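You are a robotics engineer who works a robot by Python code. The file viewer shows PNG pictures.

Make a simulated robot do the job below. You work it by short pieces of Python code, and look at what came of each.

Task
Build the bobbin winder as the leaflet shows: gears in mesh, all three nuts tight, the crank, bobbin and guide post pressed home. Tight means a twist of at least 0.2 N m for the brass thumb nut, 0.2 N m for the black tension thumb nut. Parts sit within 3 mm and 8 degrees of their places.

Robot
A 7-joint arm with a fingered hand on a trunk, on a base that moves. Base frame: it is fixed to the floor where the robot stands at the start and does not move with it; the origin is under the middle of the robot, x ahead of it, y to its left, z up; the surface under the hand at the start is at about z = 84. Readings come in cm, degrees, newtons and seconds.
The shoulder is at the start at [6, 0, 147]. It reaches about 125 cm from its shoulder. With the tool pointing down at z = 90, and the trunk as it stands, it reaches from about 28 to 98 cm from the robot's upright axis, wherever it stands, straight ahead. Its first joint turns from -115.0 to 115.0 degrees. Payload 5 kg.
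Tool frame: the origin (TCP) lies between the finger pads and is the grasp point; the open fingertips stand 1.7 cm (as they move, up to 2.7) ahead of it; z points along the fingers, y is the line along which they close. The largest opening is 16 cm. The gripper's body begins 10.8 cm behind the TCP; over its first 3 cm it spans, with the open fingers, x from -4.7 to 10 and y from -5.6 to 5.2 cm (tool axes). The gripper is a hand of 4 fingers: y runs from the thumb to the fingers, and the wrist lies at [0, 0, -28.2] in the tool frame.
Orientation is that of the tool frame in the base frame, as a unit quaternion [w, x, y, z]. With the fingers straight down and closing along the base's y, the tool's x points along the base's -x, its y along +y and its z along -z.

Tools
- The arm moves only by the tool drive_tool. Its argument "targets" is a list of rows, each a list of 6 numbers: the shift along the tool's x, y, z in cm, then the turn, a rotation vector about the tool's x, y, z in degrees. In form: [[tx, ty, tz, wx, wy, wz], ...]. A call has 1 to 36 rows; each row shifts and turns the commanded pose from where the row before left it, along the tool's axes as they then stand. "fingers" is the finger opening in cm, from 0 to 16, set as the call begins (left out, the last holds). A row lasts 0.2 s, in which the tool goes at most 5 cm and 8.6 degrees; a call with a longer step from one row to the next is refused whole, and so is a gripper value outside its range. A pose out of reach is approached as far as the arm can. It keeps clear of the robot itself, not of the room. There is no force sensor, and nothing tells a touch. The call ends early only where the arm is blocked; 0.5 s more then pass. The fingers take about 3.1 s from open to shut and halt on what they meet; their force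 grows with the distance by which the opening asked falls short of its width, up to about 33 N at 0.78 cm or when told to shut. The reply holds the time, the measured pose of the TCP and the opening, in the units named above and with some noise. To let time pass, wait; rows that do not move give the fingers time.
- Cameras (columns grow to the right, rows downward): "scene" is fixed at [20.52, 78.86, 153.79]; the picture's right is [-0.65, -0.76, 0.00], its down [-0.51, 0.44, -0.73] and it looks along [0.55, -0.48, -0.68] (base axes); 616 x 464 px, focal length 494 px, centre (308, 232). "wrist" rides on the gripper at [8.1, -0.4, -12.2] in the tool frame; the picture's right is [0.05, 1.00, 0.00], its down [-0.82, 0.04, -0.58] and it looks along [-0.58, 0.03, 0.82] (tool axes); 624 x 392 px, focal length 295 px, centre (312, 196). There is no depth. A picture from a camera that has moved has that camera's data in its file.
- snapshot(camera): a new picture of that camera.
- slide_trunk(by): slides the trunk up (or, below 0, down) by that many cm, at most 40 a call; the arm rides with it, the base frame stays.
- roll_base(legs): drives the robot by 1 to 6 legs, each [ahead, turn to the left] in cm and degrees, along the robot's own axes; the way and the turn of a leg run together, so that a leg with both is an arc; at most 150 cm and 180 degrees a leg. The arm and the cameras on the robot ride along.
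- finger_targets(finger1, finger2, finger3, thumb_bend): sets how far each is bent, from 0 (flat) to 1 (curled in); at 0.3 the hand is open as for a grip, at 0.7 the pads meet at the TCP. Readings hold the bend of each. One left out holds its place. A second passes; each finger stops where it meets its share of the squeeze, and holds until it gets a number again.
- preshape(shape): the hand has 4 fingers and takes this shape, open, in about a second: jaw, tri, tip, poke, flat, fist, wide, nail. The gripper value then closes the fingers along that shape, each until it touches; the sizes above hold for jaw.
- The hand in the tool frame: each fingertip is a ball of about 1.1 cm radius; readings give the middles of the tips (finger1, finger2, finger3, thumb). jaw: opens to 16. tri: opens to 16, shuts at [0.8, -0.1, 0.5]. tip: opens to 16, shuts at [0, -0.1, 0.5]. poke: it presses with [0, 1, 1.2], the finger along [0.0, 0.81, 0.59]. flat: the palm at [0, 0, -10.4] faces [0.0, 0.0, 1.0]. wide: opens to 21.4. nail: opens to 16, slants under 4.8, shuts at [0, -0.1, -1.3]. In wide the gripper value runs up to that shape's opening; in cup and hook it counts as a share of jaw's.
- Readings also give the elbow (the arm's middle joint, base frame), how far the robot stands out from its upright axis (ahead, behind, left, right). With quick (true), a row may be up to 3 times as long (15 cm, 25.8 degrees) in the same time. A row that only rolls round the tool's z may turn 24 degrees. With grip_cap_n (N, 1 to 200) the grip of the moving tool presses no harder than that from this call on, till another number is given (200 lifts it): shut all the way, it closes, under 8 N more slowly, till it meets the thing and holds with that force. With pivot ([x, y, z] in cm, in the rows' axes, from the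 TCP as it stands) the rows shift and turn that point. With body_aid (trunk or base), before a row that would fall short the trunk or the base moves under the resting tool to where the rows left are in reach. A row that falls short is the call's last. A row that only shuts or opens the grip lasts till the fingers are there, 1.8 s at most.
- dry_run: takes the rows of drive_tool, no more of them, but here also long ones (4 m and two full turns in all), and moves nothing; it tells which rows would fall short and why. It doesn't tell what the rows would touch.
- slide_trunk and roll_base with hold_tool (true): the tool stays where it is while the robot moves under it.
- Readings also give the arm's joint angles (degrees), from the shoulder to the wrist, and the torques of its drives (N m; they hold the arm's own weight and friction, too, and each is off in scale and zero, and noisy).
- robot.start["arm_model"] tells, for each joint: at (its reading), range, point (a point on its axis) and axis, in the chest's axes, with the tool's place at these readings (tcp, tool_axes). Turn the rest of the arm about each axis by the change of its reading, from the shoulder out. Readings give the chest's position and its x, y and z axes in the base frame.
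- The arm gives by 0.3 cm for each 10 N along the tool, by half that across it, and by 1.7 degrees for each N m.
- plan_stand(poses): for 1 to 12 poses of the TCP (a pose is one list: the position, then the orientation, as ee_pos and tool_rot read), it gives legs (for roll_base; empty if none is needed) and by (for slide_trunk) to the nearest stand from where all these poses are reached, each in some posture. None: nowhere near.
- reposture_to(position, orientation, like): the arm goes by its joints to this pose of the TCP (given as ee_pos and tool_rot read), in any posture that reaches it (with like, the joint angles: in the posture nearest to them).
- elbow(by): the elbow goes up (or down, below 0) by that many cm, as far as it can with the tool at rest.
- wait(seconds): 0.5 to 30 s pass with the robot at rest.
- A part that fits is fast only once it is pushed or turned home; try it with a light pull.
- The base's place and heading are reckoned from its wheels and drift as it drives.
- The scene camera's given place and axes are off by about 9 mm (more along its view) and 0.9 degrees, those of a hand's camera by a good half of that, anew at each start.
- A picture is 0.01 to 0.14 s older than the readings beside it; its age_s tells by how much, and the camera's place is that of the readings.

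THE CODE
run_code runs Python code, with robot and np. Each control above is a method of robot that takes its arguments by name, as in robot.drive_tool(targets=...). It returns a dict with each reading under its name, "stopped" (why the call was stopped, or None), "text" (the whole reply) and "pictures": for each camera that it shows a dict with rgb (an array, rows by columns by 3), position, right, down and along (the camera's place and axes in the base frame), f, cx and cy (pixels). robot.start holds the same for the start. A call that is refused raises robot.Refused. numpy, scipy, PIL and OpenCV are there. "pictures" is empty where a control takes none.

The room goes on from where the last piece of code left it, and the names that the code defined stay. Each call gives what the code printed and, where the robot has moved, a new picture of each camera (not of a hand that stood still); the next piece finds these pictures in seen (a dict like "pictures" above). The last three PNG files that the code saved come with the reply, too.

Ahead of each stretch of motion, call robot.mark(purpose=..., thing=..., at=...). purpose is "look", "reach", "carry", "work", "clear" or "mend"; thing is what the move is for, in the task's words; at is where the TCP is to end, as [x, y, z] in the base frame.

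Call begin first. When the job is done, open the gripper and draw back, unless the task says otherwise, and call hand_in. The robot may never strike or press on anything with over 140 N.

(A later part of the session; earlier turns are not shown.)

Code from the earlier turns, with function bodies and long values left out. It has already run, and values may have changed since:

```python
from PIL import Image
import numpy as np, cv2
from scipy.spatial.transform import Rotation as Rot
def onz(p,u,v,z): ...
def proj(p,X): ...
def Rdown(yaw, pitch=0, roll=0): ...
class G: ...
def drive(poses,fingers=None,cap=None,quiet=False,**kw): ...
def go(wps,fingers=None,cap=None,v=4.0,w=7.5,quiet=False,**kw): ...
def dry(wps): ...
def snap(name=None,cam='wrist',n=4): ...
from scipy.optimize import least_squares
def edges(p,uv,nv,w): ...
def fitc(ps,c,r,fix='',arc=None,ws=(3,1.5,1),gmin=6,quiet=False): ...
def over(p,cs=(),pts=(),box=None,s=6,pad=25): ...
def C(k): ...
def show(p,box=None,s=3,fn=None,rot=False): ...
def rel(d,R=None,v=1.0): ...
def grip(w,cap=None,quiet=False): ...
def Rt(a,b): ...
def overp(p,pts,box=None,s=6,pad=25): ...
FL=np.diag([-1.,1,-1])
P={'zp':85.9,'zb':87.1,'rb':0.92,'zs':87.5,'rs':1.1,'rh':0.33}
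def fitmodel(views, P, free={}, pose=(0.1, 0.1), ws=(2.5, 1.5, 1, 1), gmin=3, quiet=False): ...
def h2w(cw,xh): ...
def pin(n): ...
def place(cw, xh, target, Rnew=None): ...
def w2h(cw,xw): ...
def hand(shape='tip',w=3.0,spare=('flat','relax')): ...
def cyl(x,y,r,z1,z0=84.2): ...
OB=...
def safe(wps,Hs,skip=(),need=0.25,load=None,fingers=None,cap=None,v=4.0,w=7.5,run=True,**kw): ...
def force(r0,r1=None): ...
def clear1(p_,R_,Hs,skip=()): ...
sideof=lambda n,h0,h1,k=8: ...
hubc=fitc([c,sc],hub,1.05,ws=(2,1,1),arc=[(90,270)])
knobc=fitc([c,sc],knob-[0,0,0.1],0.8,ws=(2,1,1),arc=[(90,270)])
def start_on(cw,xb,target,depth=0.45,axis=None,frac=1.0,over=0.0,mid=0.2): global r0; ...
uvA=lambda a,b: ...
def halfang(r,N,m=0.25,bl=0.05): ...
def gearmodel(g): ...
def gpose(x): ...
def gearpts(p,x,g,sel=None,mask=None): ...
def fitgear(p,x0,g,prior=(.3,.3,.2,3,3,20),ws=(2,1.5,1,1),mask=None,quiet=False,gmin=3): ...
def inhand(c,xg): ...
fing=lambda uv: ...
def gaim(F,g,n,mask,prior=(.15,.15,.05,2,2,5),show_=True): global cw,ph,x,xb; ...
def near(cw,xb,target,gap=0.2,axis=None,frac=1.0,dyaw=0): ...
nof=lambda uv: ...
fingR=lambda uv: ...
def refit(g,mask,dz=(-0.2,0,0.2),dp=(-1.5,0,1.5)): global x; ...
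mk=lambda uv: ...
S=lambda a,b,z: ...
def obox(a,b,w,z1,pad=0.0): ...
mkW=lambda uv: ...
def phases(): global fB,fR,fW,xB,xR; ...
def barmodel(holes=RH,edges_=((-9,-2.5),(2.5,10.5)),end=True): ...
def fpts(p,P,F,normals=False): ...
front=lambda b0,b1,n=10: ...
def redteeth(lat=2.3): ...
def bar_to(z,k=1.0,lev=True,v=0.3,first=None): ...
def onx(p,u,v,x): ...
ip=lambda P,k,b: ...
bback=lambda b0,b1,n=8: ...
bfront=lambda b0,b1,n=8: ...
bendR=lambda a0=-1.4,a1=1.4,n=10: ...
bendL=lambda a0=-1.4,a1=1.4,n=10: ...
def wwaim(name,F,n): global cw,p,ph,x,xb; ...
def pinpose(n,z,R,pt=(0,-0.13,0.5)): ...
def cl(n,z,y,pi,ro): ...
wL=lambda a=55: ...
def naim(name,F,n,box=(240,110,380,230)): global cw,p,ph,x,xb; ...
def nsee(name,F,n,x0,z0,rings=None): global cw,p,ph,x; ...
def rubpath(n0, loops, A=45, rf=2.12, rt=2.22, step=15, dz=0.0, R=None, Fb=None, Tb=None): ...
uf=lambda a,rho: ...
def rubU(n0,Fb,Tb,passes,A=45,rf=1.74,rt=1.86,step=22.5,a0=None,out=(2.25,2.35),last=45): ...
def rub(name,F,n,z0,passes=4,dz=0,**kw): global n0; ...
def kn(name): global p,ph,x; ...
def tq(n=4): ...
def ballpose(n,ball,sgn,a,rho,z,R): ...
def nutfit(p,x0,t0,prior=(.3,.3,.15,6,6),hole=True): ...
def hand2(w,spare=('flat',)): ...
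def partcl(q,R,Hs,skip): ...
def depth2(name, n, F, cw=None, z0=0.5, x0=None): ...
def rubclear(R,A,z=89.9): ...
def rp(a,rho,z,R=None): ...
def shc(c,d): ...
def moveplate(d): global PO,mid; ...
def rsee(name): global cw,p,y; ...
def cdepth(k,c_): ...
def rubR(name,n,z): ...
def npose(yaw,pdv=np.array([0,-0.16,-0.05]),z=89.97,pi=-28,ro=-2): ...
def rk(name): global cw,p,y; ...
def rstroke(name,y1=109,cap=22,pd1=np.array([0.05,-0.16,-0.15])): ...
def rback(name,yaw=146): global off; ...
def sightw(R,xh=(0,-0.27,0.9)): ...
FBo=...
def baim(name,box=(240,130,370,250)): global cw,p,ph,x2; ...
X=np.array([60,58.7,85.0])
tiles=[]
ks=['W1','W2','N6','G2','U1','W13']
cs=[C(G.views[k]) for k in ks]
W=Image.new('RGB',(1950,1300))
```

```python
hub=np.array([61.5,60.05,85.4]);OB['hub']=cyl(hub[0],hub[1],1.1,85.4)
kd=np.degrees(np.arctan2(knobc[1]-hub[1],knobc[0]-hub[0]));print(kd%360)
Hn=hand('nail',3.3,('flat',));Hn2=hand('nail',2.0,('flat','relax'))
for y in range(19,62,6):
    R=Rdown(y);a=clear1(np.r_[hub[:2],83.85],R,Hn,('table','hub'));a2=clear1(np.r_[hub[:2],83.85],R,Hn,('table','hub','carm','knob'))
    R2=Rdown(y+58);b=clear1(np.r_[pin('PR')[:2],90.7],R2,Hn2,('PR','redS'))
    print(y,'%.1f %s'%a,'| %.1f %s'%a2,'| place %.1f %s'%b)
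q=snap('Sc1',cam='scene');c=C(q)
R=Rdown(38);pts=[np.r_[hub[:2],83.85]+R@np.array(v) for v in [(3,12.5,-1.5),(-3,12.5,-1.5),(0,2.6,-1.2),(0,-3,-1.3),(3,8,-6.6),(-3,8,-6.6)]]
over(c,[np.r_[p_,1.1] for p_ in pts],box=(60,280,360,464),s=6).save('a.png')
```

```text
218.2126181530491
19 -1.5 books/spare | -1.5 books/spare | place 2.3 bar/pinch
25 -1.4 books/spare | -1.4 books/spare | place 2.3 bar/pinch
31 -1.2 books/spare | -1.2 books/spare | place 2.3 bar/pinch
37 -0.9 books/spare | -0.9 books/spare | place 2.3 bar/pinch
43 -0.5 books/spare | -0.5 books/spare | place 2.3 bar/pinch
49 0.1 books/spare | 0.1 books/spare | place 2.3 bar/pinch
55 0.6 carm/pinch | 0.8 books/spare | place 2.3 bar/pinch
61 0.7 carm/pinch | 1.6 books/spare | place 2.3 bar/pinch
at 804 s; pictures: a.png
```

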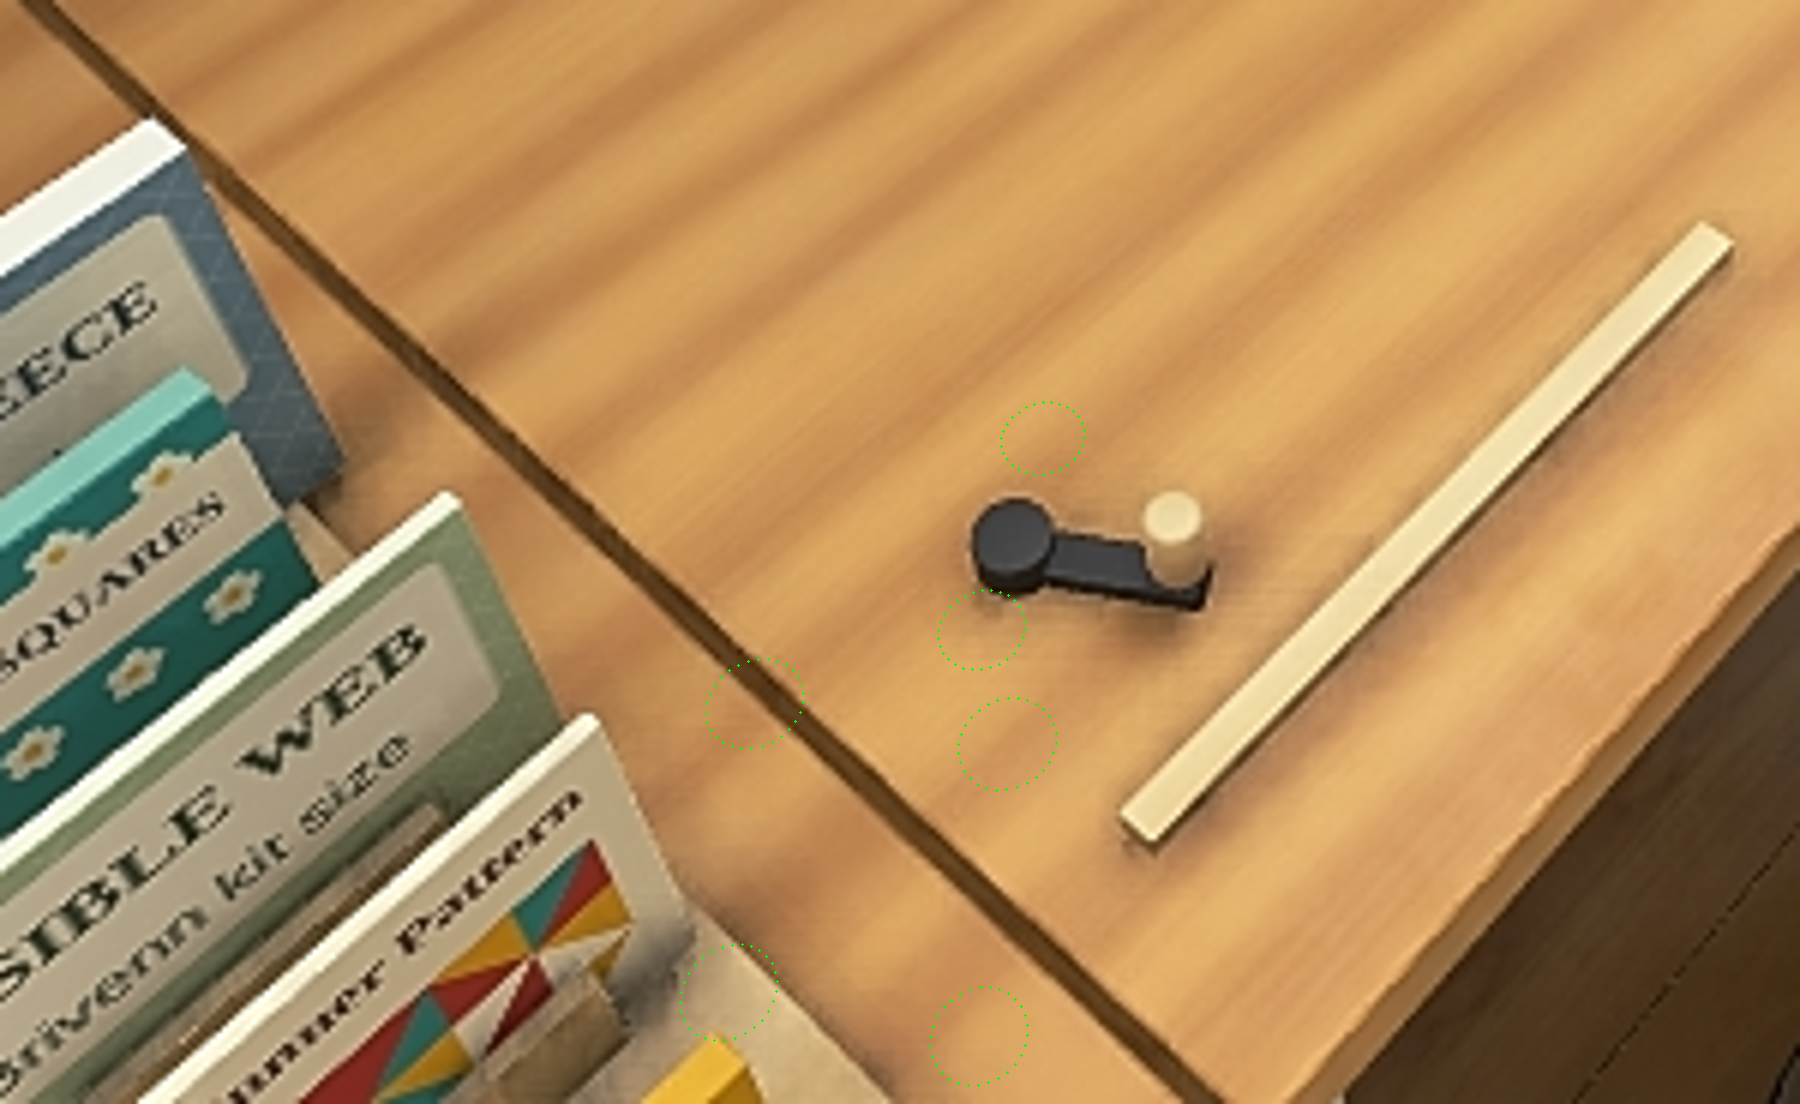

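```python
RC=Rdown(60.5);s_=sightw(RC)
hc=np.r_[hub[:2],83.85]-RC@FL@np.array([0,-0.25,0])+[0,0,4.6]-np.r_[s_[:2]*1.2,0]-[0.1,0.05,0];print(hc)
W1=[rel([0,0,1.3],v=0.5),rel([-0.7,0.1,3.2],v=1.5),(G.p+[-7,1.5,4.8],Rdown(113,-3,0),3.5),(np.array([68,58,92.3]),Rdown(64)),(hc+[0,0,1.8],RC,2.5),(hc,RC,1.0)]
dry(W1+[(np.r_[hub[:2],83.85],RC)])
robot.mark(purpose='clear',thing='bobbin',at=(G.p+[-0.7,0.1,3.2]).round(1).tolist())
drive([(G.p.copy(),G.R.copy())],fingers=3.1,quiet=True)
robot.mark(purpose='reach',thing='crank',at=hc.round(1).tolist())
safe(W1,hand('nail',3.1,('flat',)),skip=('bobbin',))
p=snap('Cr1');c=C(p);t=fitc(c,hub,1.09,fix='z',ws=(6,3,1.5,1),arc=[(95,265)]);print(G.last['elbow'],G.last['joint angles'])
over(c,[t,np.r_[t[:2],84.15,1.1]],box=(220,60,400,240),s=7).save('a.png')
q=snap('Sc2',cam='scene');show(q,box=(60,100,260,280),s=8,fn='b.png')
```

```text
[60.75 59.36 88.45]
every row is in reach
fingertips at the last pose, as now bent (base frame): [[51.8, 62.4, 83.3], [60.3, 61.1, 84.9], [54.8, 67.6, 83.3], [63.7, 59.1, 85.1]]
clear: blueS/pinch 0.7@0, bar/pinch 1.2@0, blueH/pinch 1.4@0, eyelet/body 1.4@1, post2/body 1.9@0 of 20
t 810.5 tcp [61.13 59.55 88.2 ] dev [ 0.38  0.18 -0.25] rot [-0.17  0.1  -0.3 ] ee-dev [ 0.31  0.26 -0.21] grip 3.11 
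c [61.493, 59.996, 85.4] r 1.075 med 0.07 n 35
[45.93, 75.23, 157.46] [-37.5, 74.1, -27.9, 122.4, -64.0, -30.2, -25.2]
at 811 s; pictures: scene, wrist, a.png, b.png
```

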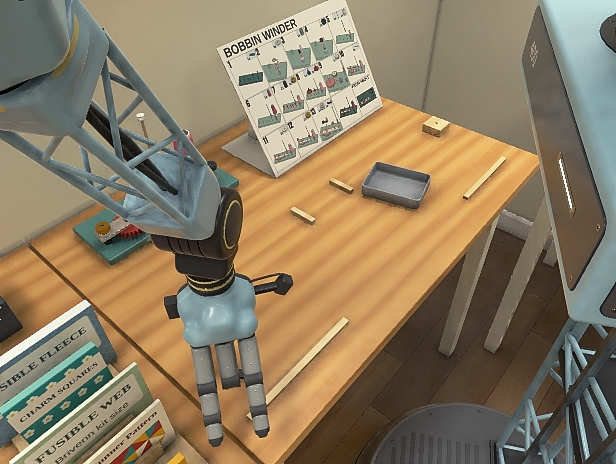

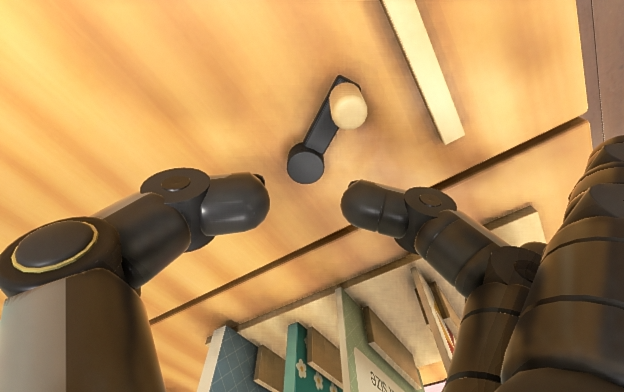

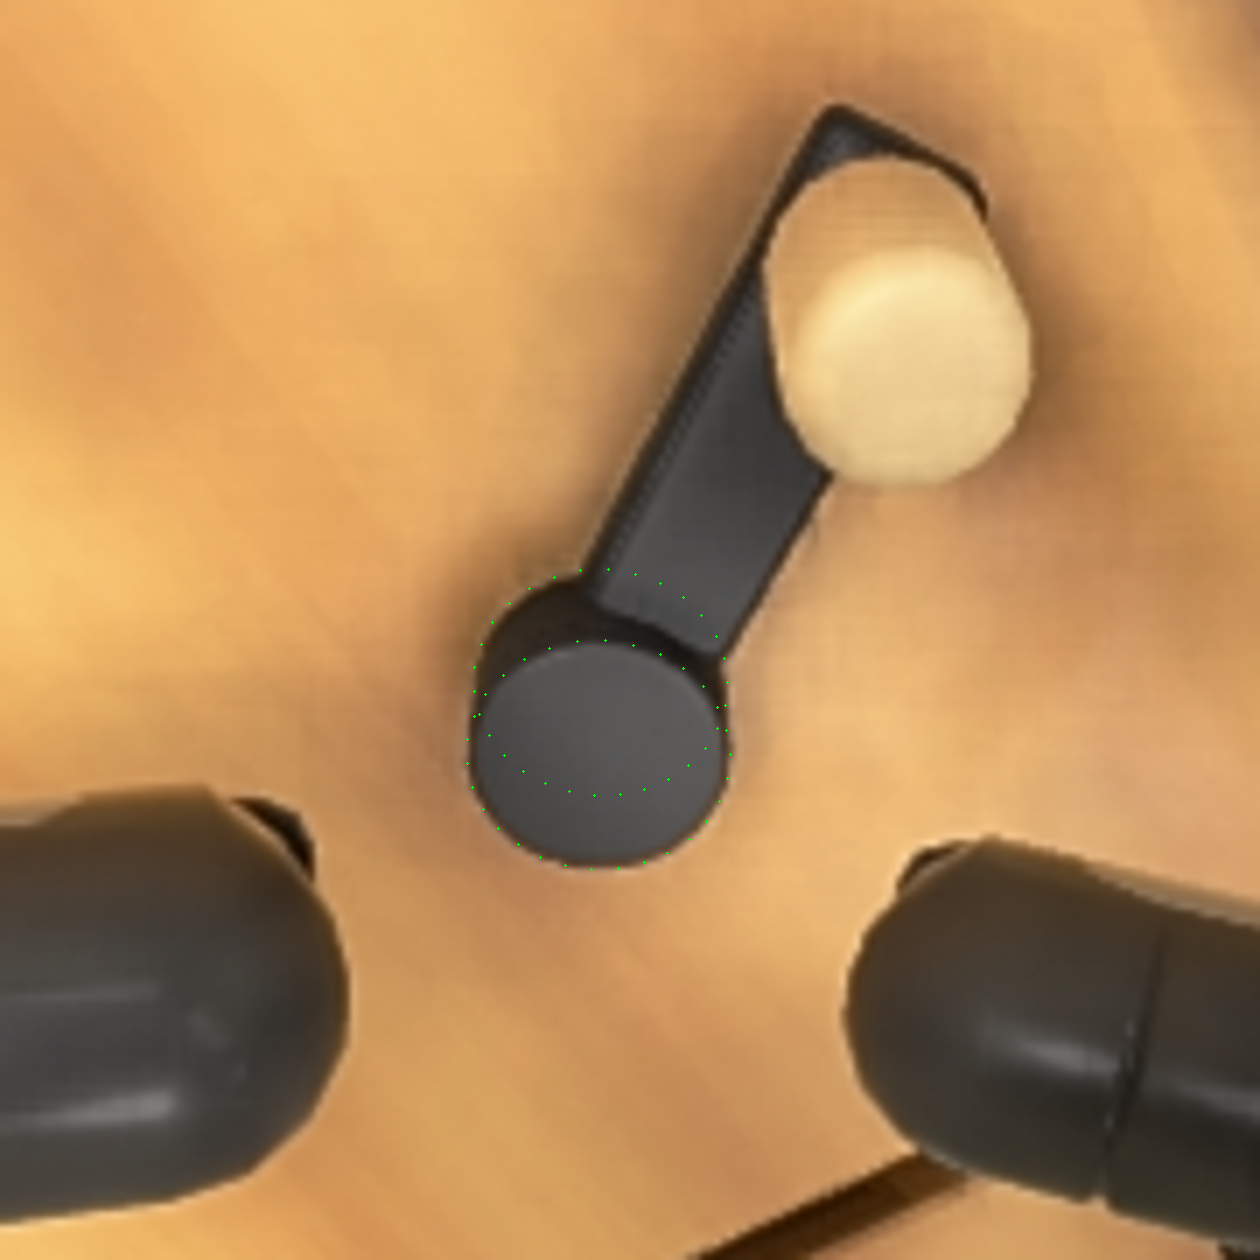

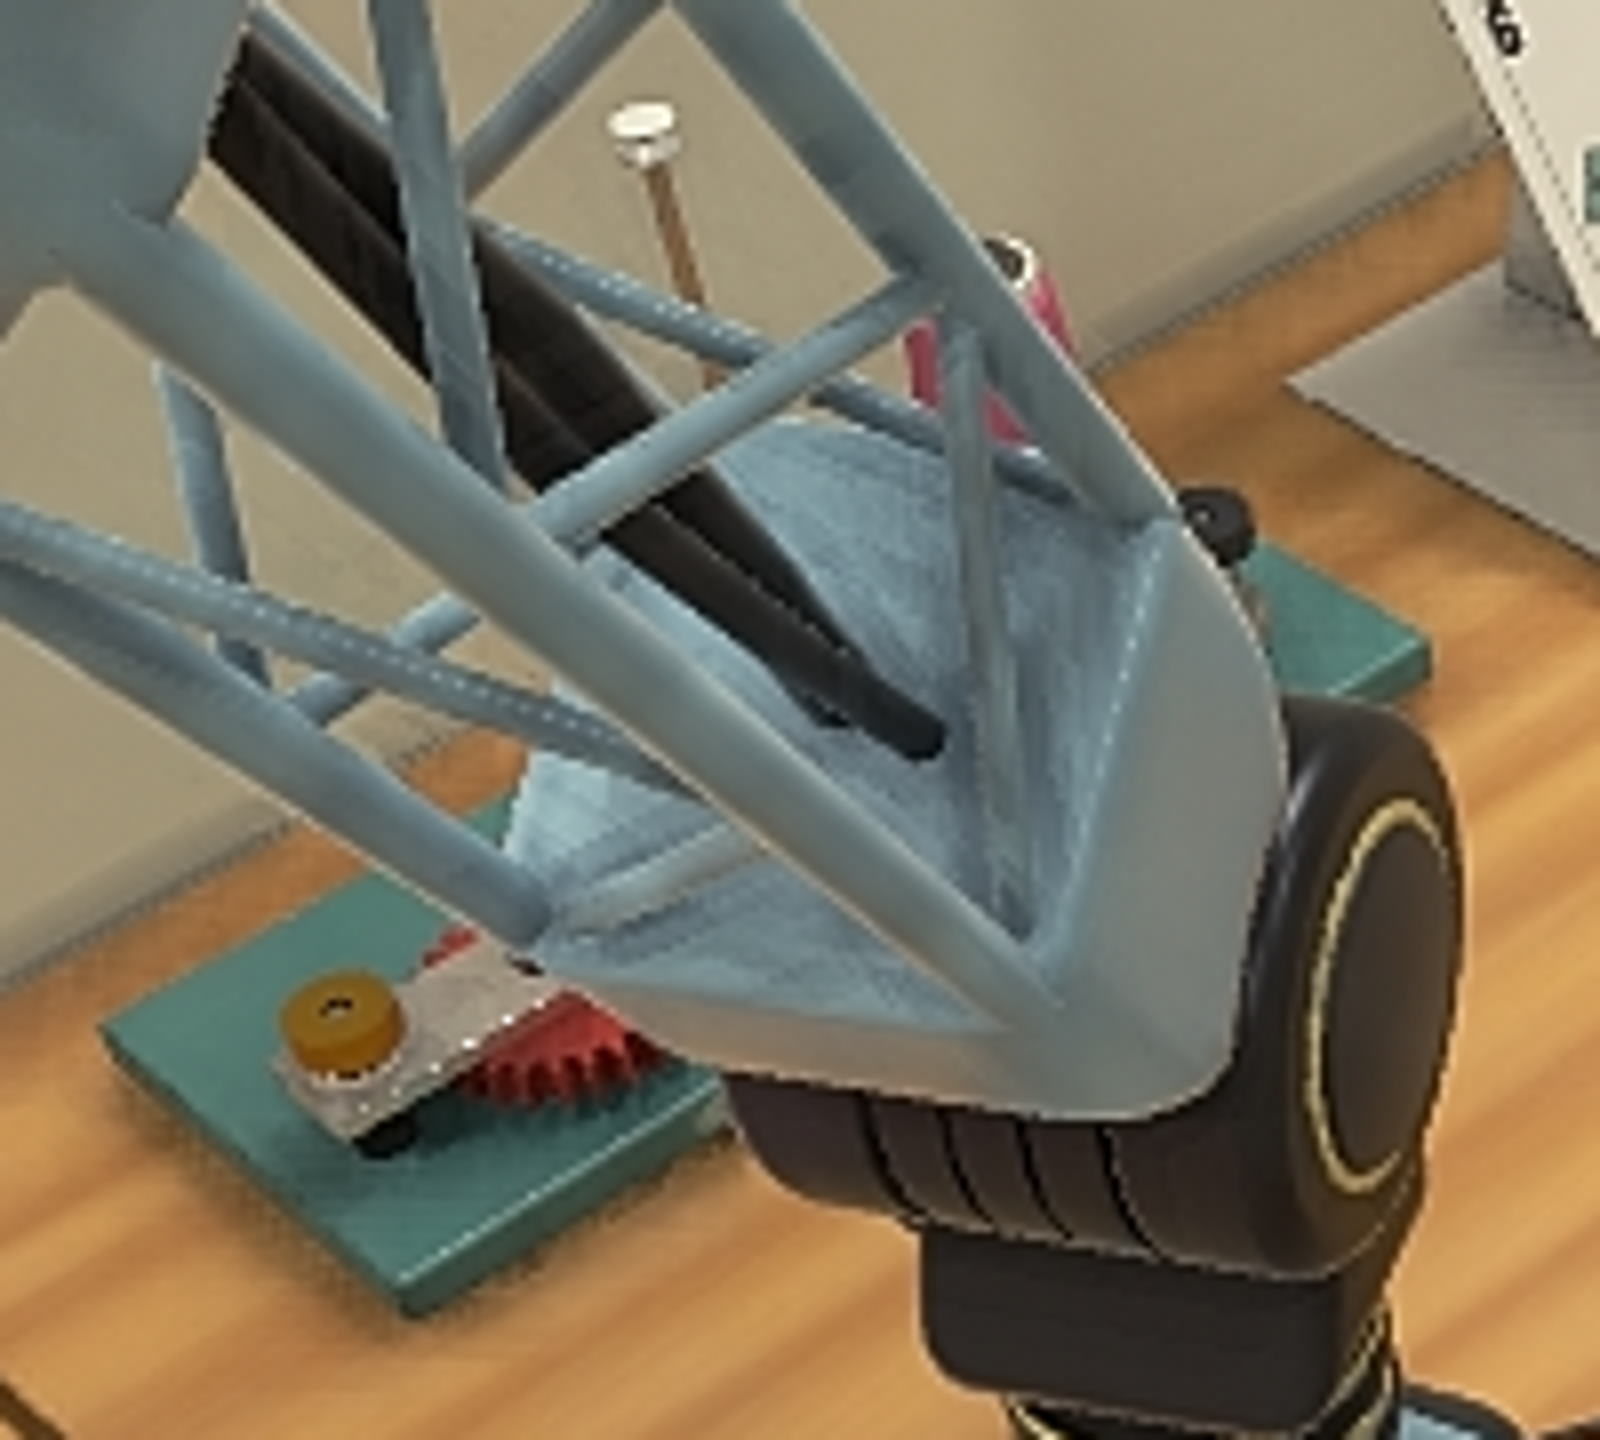

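```python
hub=np.r_[t[:2],85.4]
e=[onz(c,u,v,84.15) for u,v in[(240,322),(400,257),(530,203)]];print(np.round(e,1));print('rail end',onz(c,464,135,84.9),onz(c,445,144,84.9),onz(c,418,10,84.9))
xh=np.array([0,-0.22,0]);pn,Rn=place(c,xh,np.r_[hub[:2],83.88],RC);tc=np.r_[hub[:2],83.88]-RC@FL@xh
for v in G.last['fingertips']:
    T_=tc+RC@np.array(v);d=(e[2]-e[0])[:2];d/=np.linalg.norm(d);print(T_.round(1),'to rack line %.1f'%np.cross(d,(T_-e[0])[:2]))
print(pn)
```

```text
[[75.  72.8 84.2]
 [58.8 70.9 84.2]
 [49.5 69.7 84.2]]
rail end [52.85 62.22 84.9 ] [53.9  62.31 84.9 ] [53.63 55.34 84.9 ]
[48.9 63.6 85.4] to rack line 6.0
[59.1 61.3 85. ] to rack line 9.5
[52.2 68.7 85. ] to rack line 1.3
[63.7 58.7 85.3] to rack line 12.7
[60.93 59.92 84.13]
at 811 s; pictures: none, as the robot has not moved
```

```python
T3=tc+RC@np.array([-3,12.45,-1.45]);print(T3)
over(c,[np.r_[T3,1.1],np.r_[T3[:2],84.15,1.1]],box=(380,140,600,290),s=8).save('a.png')
cS=C(G.views['Sc1']);over(cS,[np.r_[T3,1.1],np.r_[T3[:2],84.15,1.1]],pts=e,box=(130,380,290,464),s=10).save('b.png')
```

```text
[51.94 68.85 85.33]
at 811 s; pictures: a.png, b.png
```

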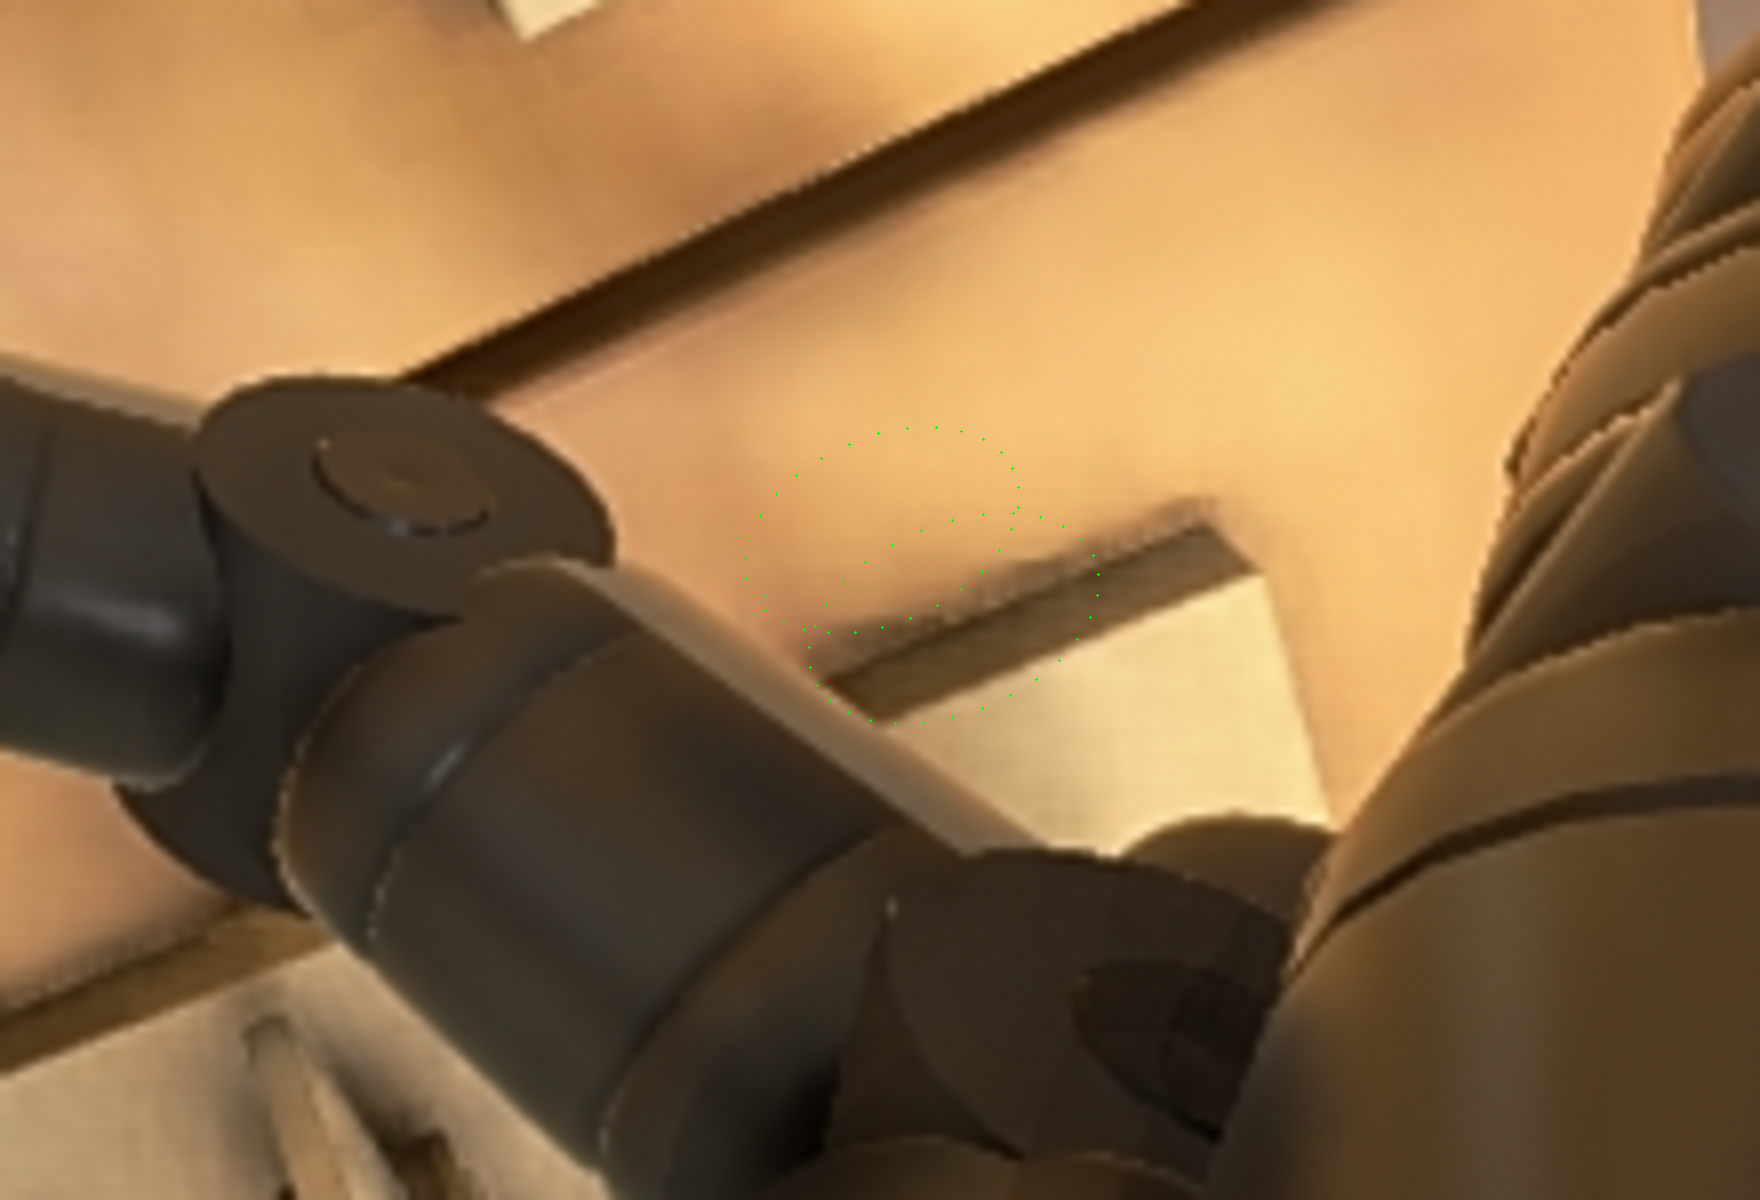

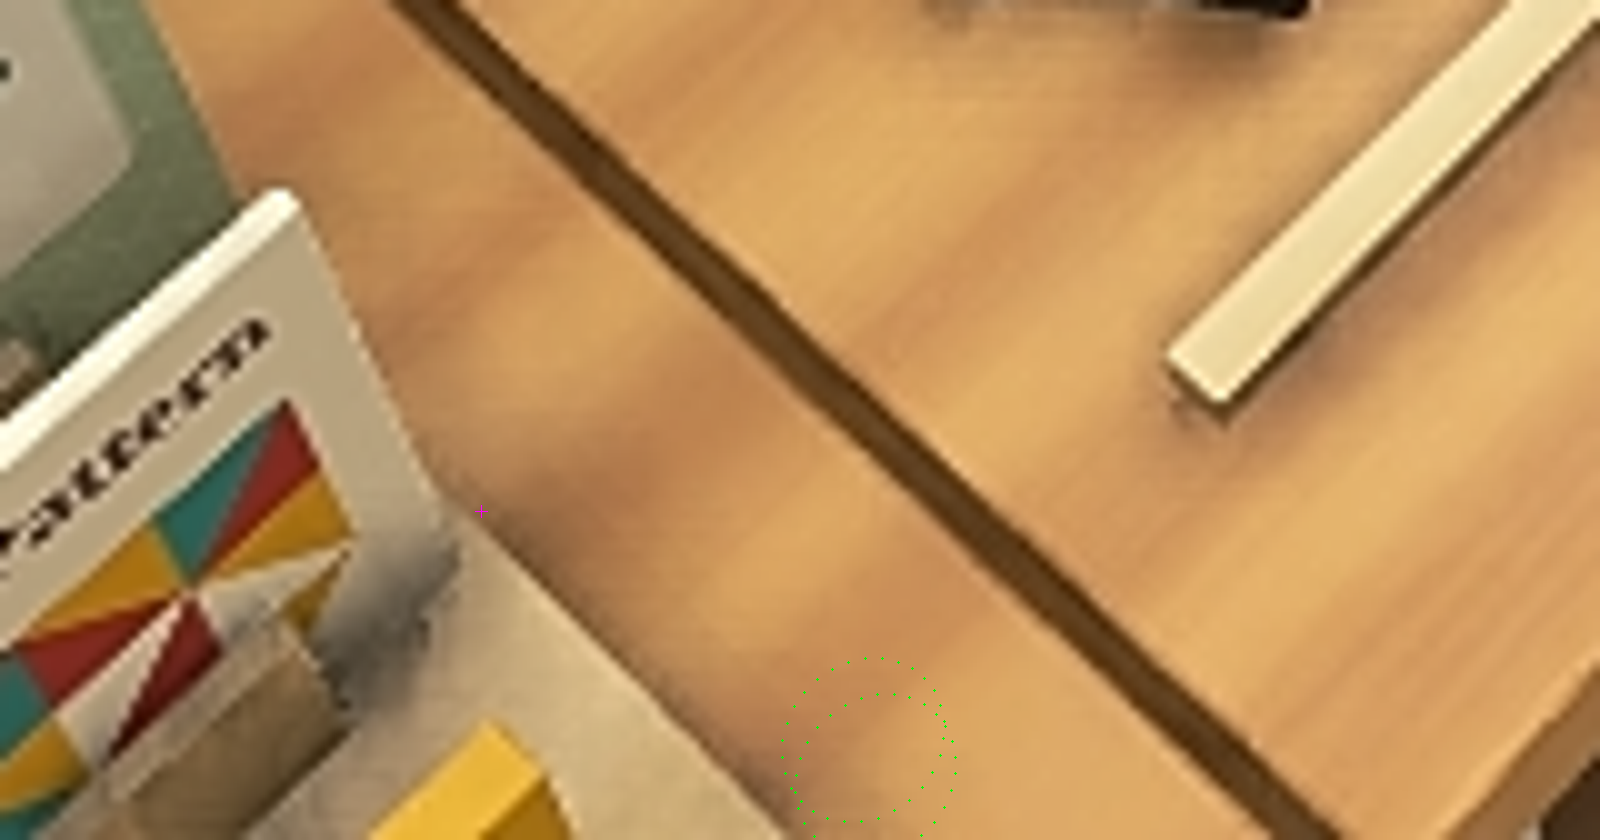

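```python
RC=Rdown(63);xh=np.array([0,-0.22,0]);pn,Rn=place(c,xh,np.r_[hub[:2],83.9],RC);print(pn);r0=G.last
safe([(pn+[0,0,2.0],Rn,1.2),(pn+[0,0,0.3],Rn,0.7),(pn,Rn,0.3)],hand('nail',3.1,('flat',)),skip=('table','hub'),need=0.1)
print(force(r0),G.last['fingertips'])
p=snap('Cr2');c=C(p);t=fitc(c,hub,1.075,fix='z',ws=(4,2,1.5,1),arc=[(110,250),(-60,60)]);print('in hand',w2h(c,t[:3]),'tcp',h2w(c,[0,0,0]))
over(c,[t,np.r_[t[:2],84.15,1.1]],box=(220,80,400,250),s=7).save('a.png')
```

```text
[60.92 59.91 84.15]
clear: carm/pinch 0.2@7, rail/pinch 1.6@7, knob/pinch 1.8@2, books/spare 2.0@4 of 8
t 812.4 tcp [61.18 60.02 84.  ] dev [ 0.26  0.11 -0.15] rot [-0.14  0.19 -0.24] ee-dev [ 0.29  0.22 -0.17] grip 3.11 
[-0.1 -0.3  1. ] [[3.01, 12.5, -1.53], [0.05, 2.53, -1.11], [-3.02, 12.18, -1.11], [0.05, -2.78, -1.42]]
c [61.388, 59.966, 85.4] r 1.064 med 0.10 n 54
in hand [ 0.04 -0.21  1.4 ] tcp [61.18 60.02 84.  ]
at 812 s; pictures: scene, wrist, a.png
```

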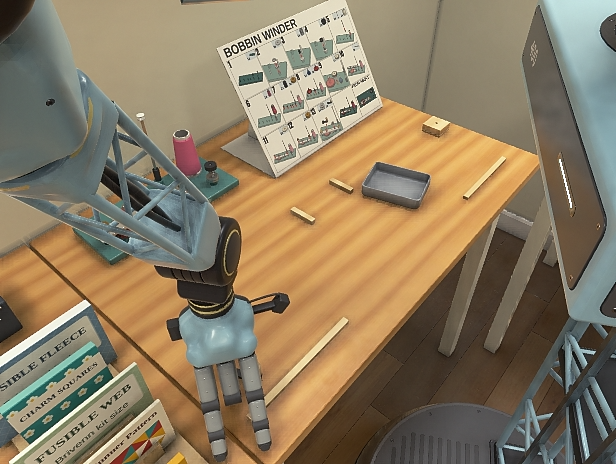

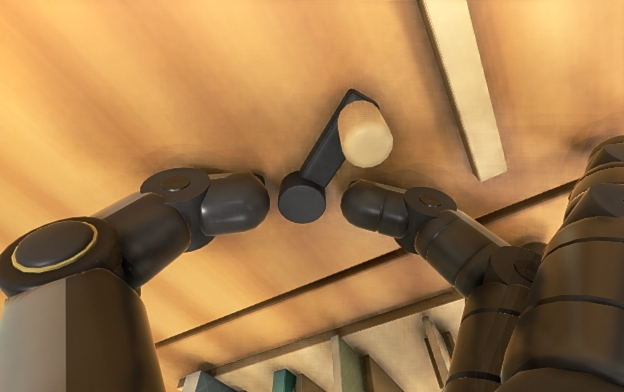

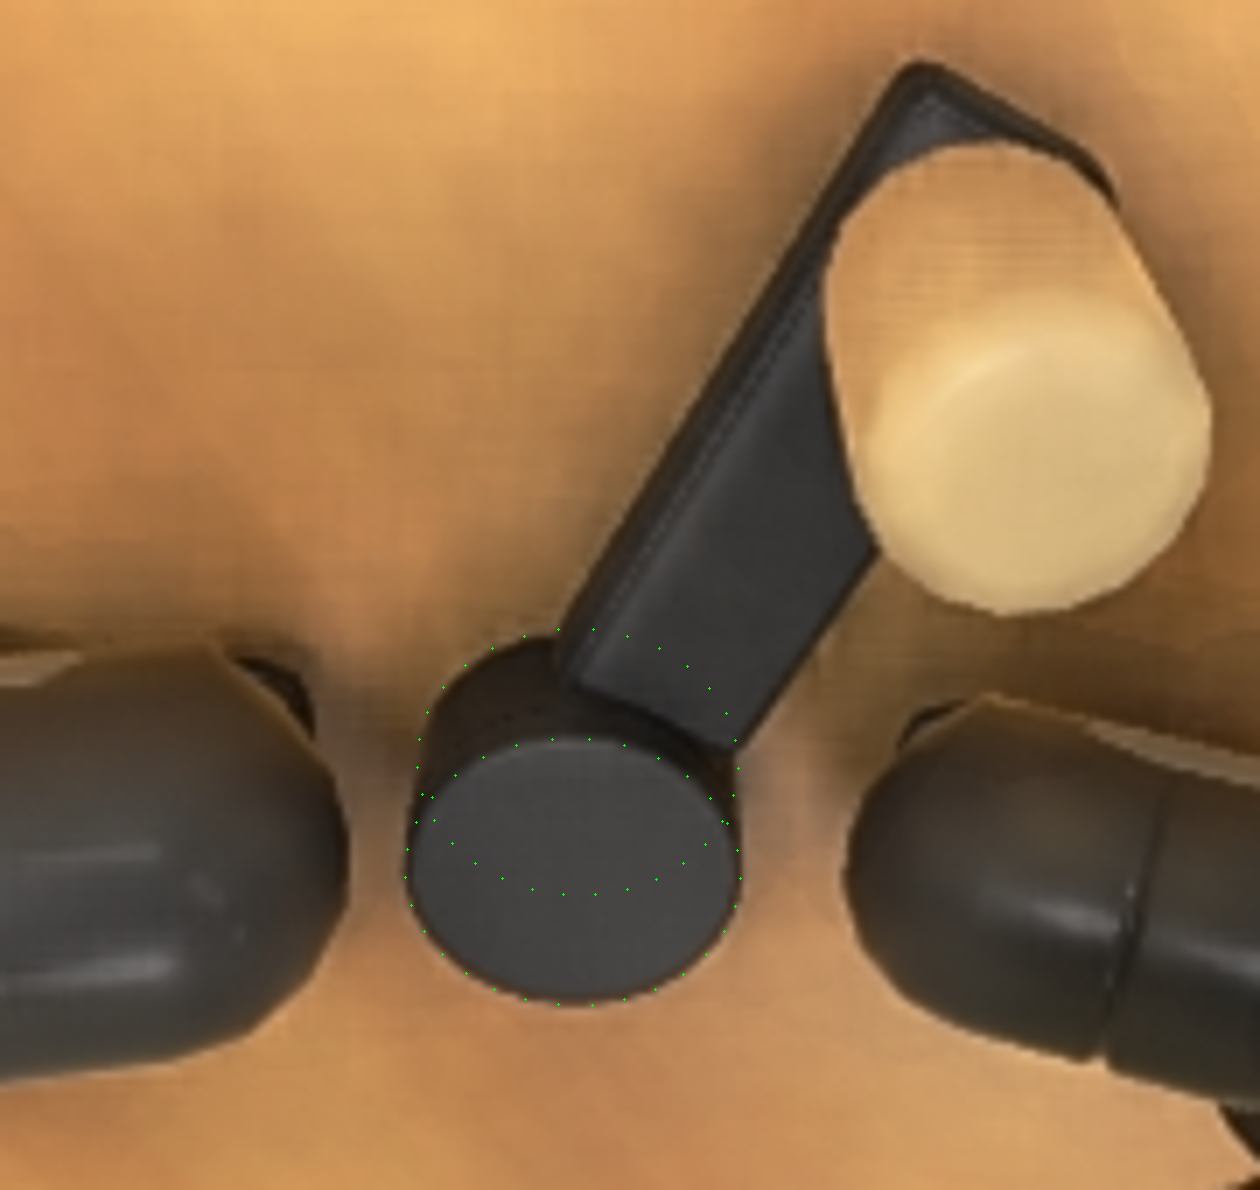

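```python
go([rel([0,0,-0.22],v=0.12)],quiet=True);print(force(r0),G.mp)
grip(0,cap=7);p=snap('Cr3');show(p,box=(220,80,400,250),s=6,fn='a.png')
robot.mark(purpose='carry',thing='crank',at=(G.p+[0.5,-0.5,2.4]).round(1).tolist())
go([rel([0,0,0.8],v=0.8),rel([0.5,-0.5,2.4],v=0.8)]);print(G.last['fingertips'])
p=snap('Cr4');show(p,box=(220,80,400,250),s=6,fn='b.png')
```

```text
[ 0.2 -0.3 -2. ] [61.22 60.24 83.91]
t 813.8 tcp [61.25 60.21 83.92] dev [ 0.33  0.29 -0.01] rot [-0.1   0.15 -0.25] ee-dev [0.3  0.33 0.01] grip 1.82 
tips [-0.03, 1.94, -1.11] [0.01, -2.26, -1.39]
t 815.3 tcp [61.78 59.54 86.13] dev [ 0.36  0.12 -0.2 ] rot [-0.18  0.07 -0.29] ee-dev [ 0.25  0.35 -0.27] grip 1.7 
[[3.02, 10.5, 0.11], [0.02, 1.75, -1.23], [-3.04, 9.83, 0.38], [-0.04, -2.26, -1.42]]
at 815 s; pictures: scene, wrist, a.png, b.png
```

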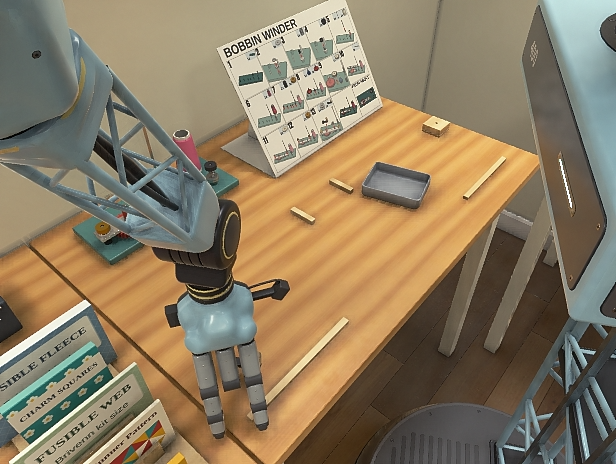

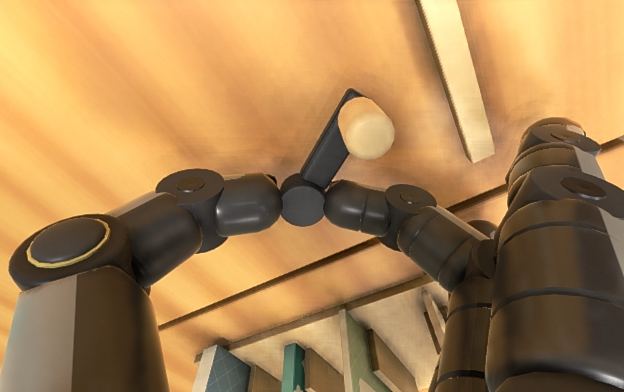

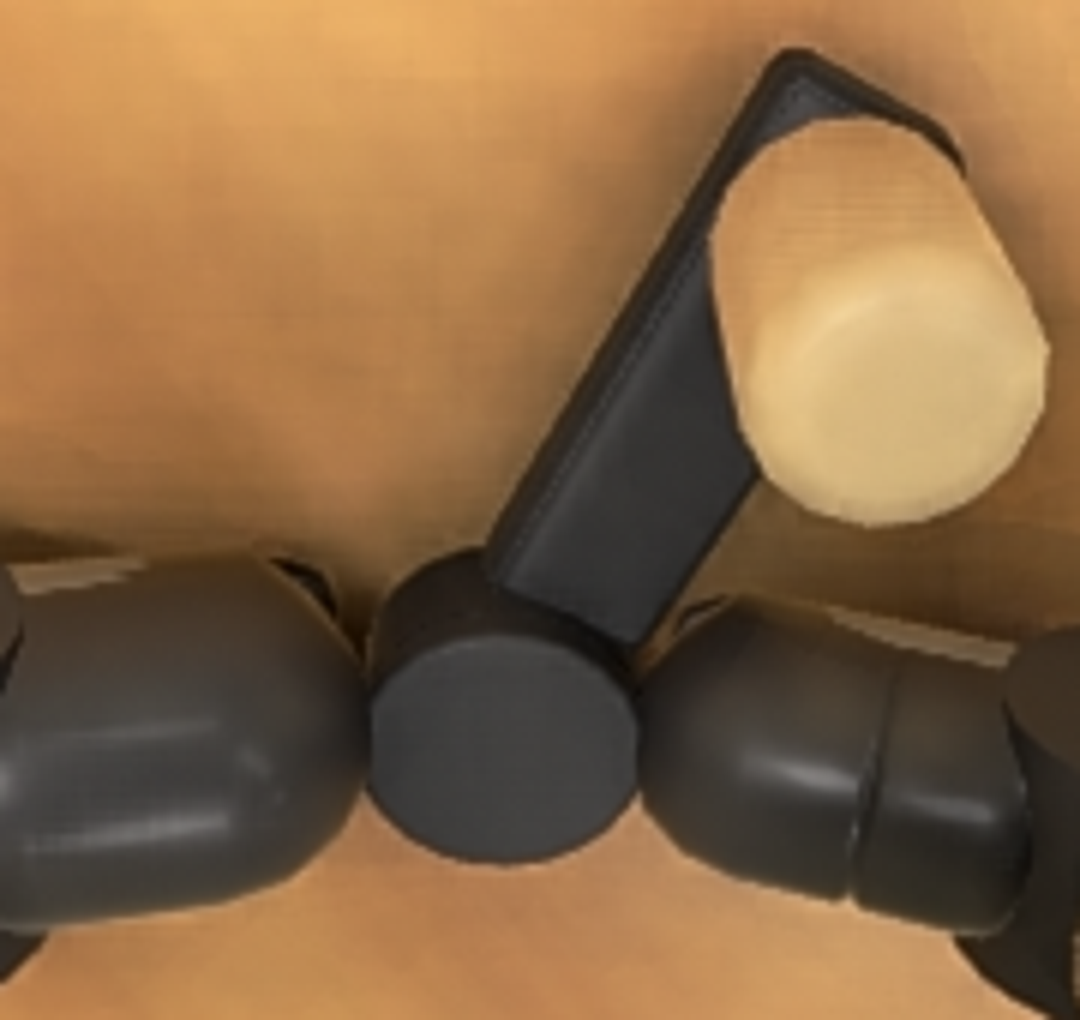

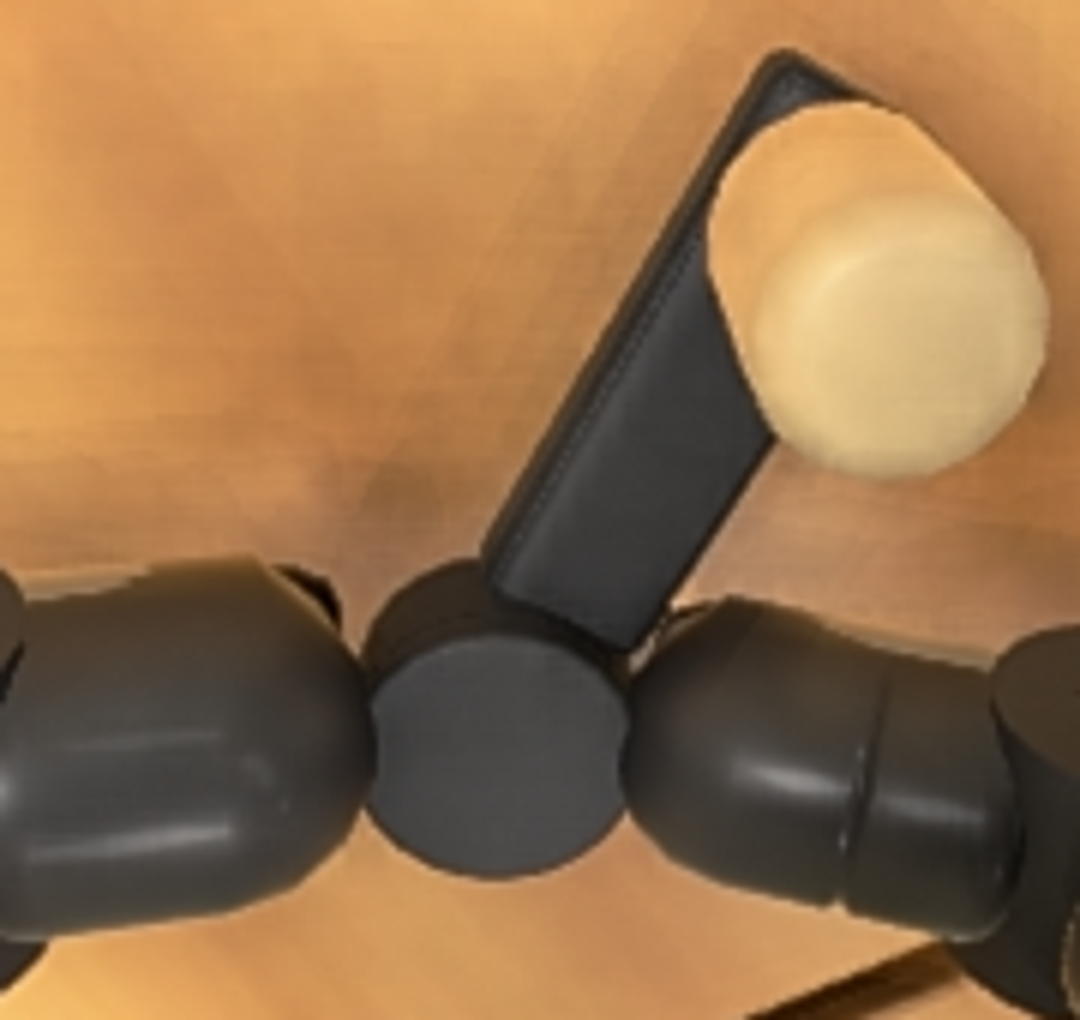

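```python
KD=dict(rh=1.075,hh=1.25,L=4.4,rk=0.79,zk=2.95,w=0.67,e=5.15,za=0.6,zb=0.05,zkb=0.8,rkb=0.72)
def kpose(x): return np.array(x[:3]),Rt(x[3],x[4])@Rot.from_euler('z',x[5],degrees=True).as_matrix()
def kfeat(p,x,D,arcs_=None):
    o,R=kpose(x);cl_=R.T@(p['position']-o);X=[];T=[]
    def ring(cx,z,r,ar,st=7.5):
        a0=np.arctan2(cl_[1],cl_[0]-cx);th=np.concatenate([a0+np.radians(np.arange(a,b+.01,st)) for a,b in ar])
        X.append(np.c_[cx+r*np.cos(th),r*np.sin(th),np.full(len(th),z)]);T.append(np.c_[-np.sin(th),np.cos(th),0*th])
    def line(A,B,n):
        A,B=np.array(A,float),np.array(B,float);X.append(A+np.linspace(0,1,n)[:,None]*(B-A));T.append(np.tile((B-A)/np.linalg.norm(B-A),(n,1)))
    ring(0,D['hh']-0.03,D['rh'],[(127.5,232.5)]);ring(0,D['hh'],D['rh']-0.04,[(-45,45)]);ring(0,0.03,D['rh'],[(-60,-15)])
    ring(D['L'],D['zk'],D['rk'],[(90,270)]);ring(D['L'],D['zkb'],D['rkb'],[(-60,0)])
    line((1.4,-D['w'],D['zb']),(4.8,-D['w'],D['zb']),14);line((1.7,D['w'],D['za']),(2.6,D['w'],D['za']),6);line((D['e'],-0.5,D['zb']),(D['e'],-0.1,D['zb']),4)
    X=np.concatenate(X)@R.T+o;T=np.concatenate(T)@R.T;return X,T
def kfit(views,D,free={},ws=(5,3,1.5,1,1),quiet=False):
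    # views: list of (cam,x0,prior sd[6])
    ks=list(free);x0=np.r_[[D[k] for k in ks],np.concatenate([v[1] for v in views])];sd=np.r_[[free[k] for k in ks],np.concatenate([v[2] for v in views])];x=x0.copy()
    un=lambda x:(dict(D,**dict(zip(ks,x))),x[len(ks):].reshape(-1,6))
    for w in ws:
        Q,XS=un(x);E=[]
        for v,xx in zip(views,XS):
            X,T=kfeat(v[0],xx,Q);uv=proj(v[0],X);t=proj(v[0],X+0.01*T)-uv;t/=np.linalg.norm(t,axis=1)[:,None];N=np.c_[t[:,1],-t[:,0]];ed,g=edges(v[0],uv,N,w);E.append((ed,N,np.clip((g-3)/8,0,1)))
        def f(y):
            Q,XS=un(x0+y*sd);res=[]
            for v,xx,(ed,N,wt) in zip(views,XS,E):
                r=np.sum((proj(v[0],kfeat(v[0],xx,Q)[0])-ed)*N,1);s=0.3 if w<2 else 1.0;res.append(np.sign(r)*np.sqrt(np.log1p((r/s)**2))*wt*s/0.35)
            return np.concatenate(res+[y])
        s=least_squares(f,(x-x0)/sd,max_nfev=25);x=x0+s.x*sd
    Q,XS=un(x);cov=np.sqrt(np.diag(np.linalg.inv(s.jac.T@s.jac)))*sd
    if not quiet:
        if ks:print({k:round(float(Q[k]),3) for k in ks})
        for xx,c_ in zip(XS,cov[len(ks):].reshape(-1,6)):print(xx.round(2).tolist(),'sd',c_.round(2).tolist())
    return Q,XS
c1,c2=C(G.views['Cr1']),C(G.views['Cr2'])
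pr=[.2,.2,.03,.1,.1,3]
KD,XS=kfit([(c1,np.r_[61.49,60.0,84.15,0,0,218],pr),(c2,np.r_[61.39,59.97,84.15,0,0,218],pr)],KD,free={k:0.1 for k in KD})
W=Image.new('RGB',(1900,1100))
W.paste(overp(c1,kfeat(c1,XS[0],KD)[0],box=(270,65,385,195),s=8),(0,0));W.paste(overp(c2,kfeat(c2,XS[1],KD)[0],box=(265,80,400,235),s=7),(950,0));W.save('a.png')
```

```text
{'rh': 1.099, 'hh': 1.165, 'L': 4.44, 'rk': 0.799, 'zk': 3.064, 'w': 0.792, 'e': 5.076, 'za': 0.472, 'zb': 0.127, 'zkb': 0.914, 'rkb': 0.775}
[61.52, 60.05, 84.14, 0.04, -0.05, 216.35] sd [0.02, 0.03, 0.03, 0.1, 0.09, 0.26]
[61.41, 60.0, 84.17, -0.03, 0.06, 215.99] sd [0.02, 0.03, 0.02, 0.1, 0.09, 0.37]
at 815 s; pictures: a.png
```

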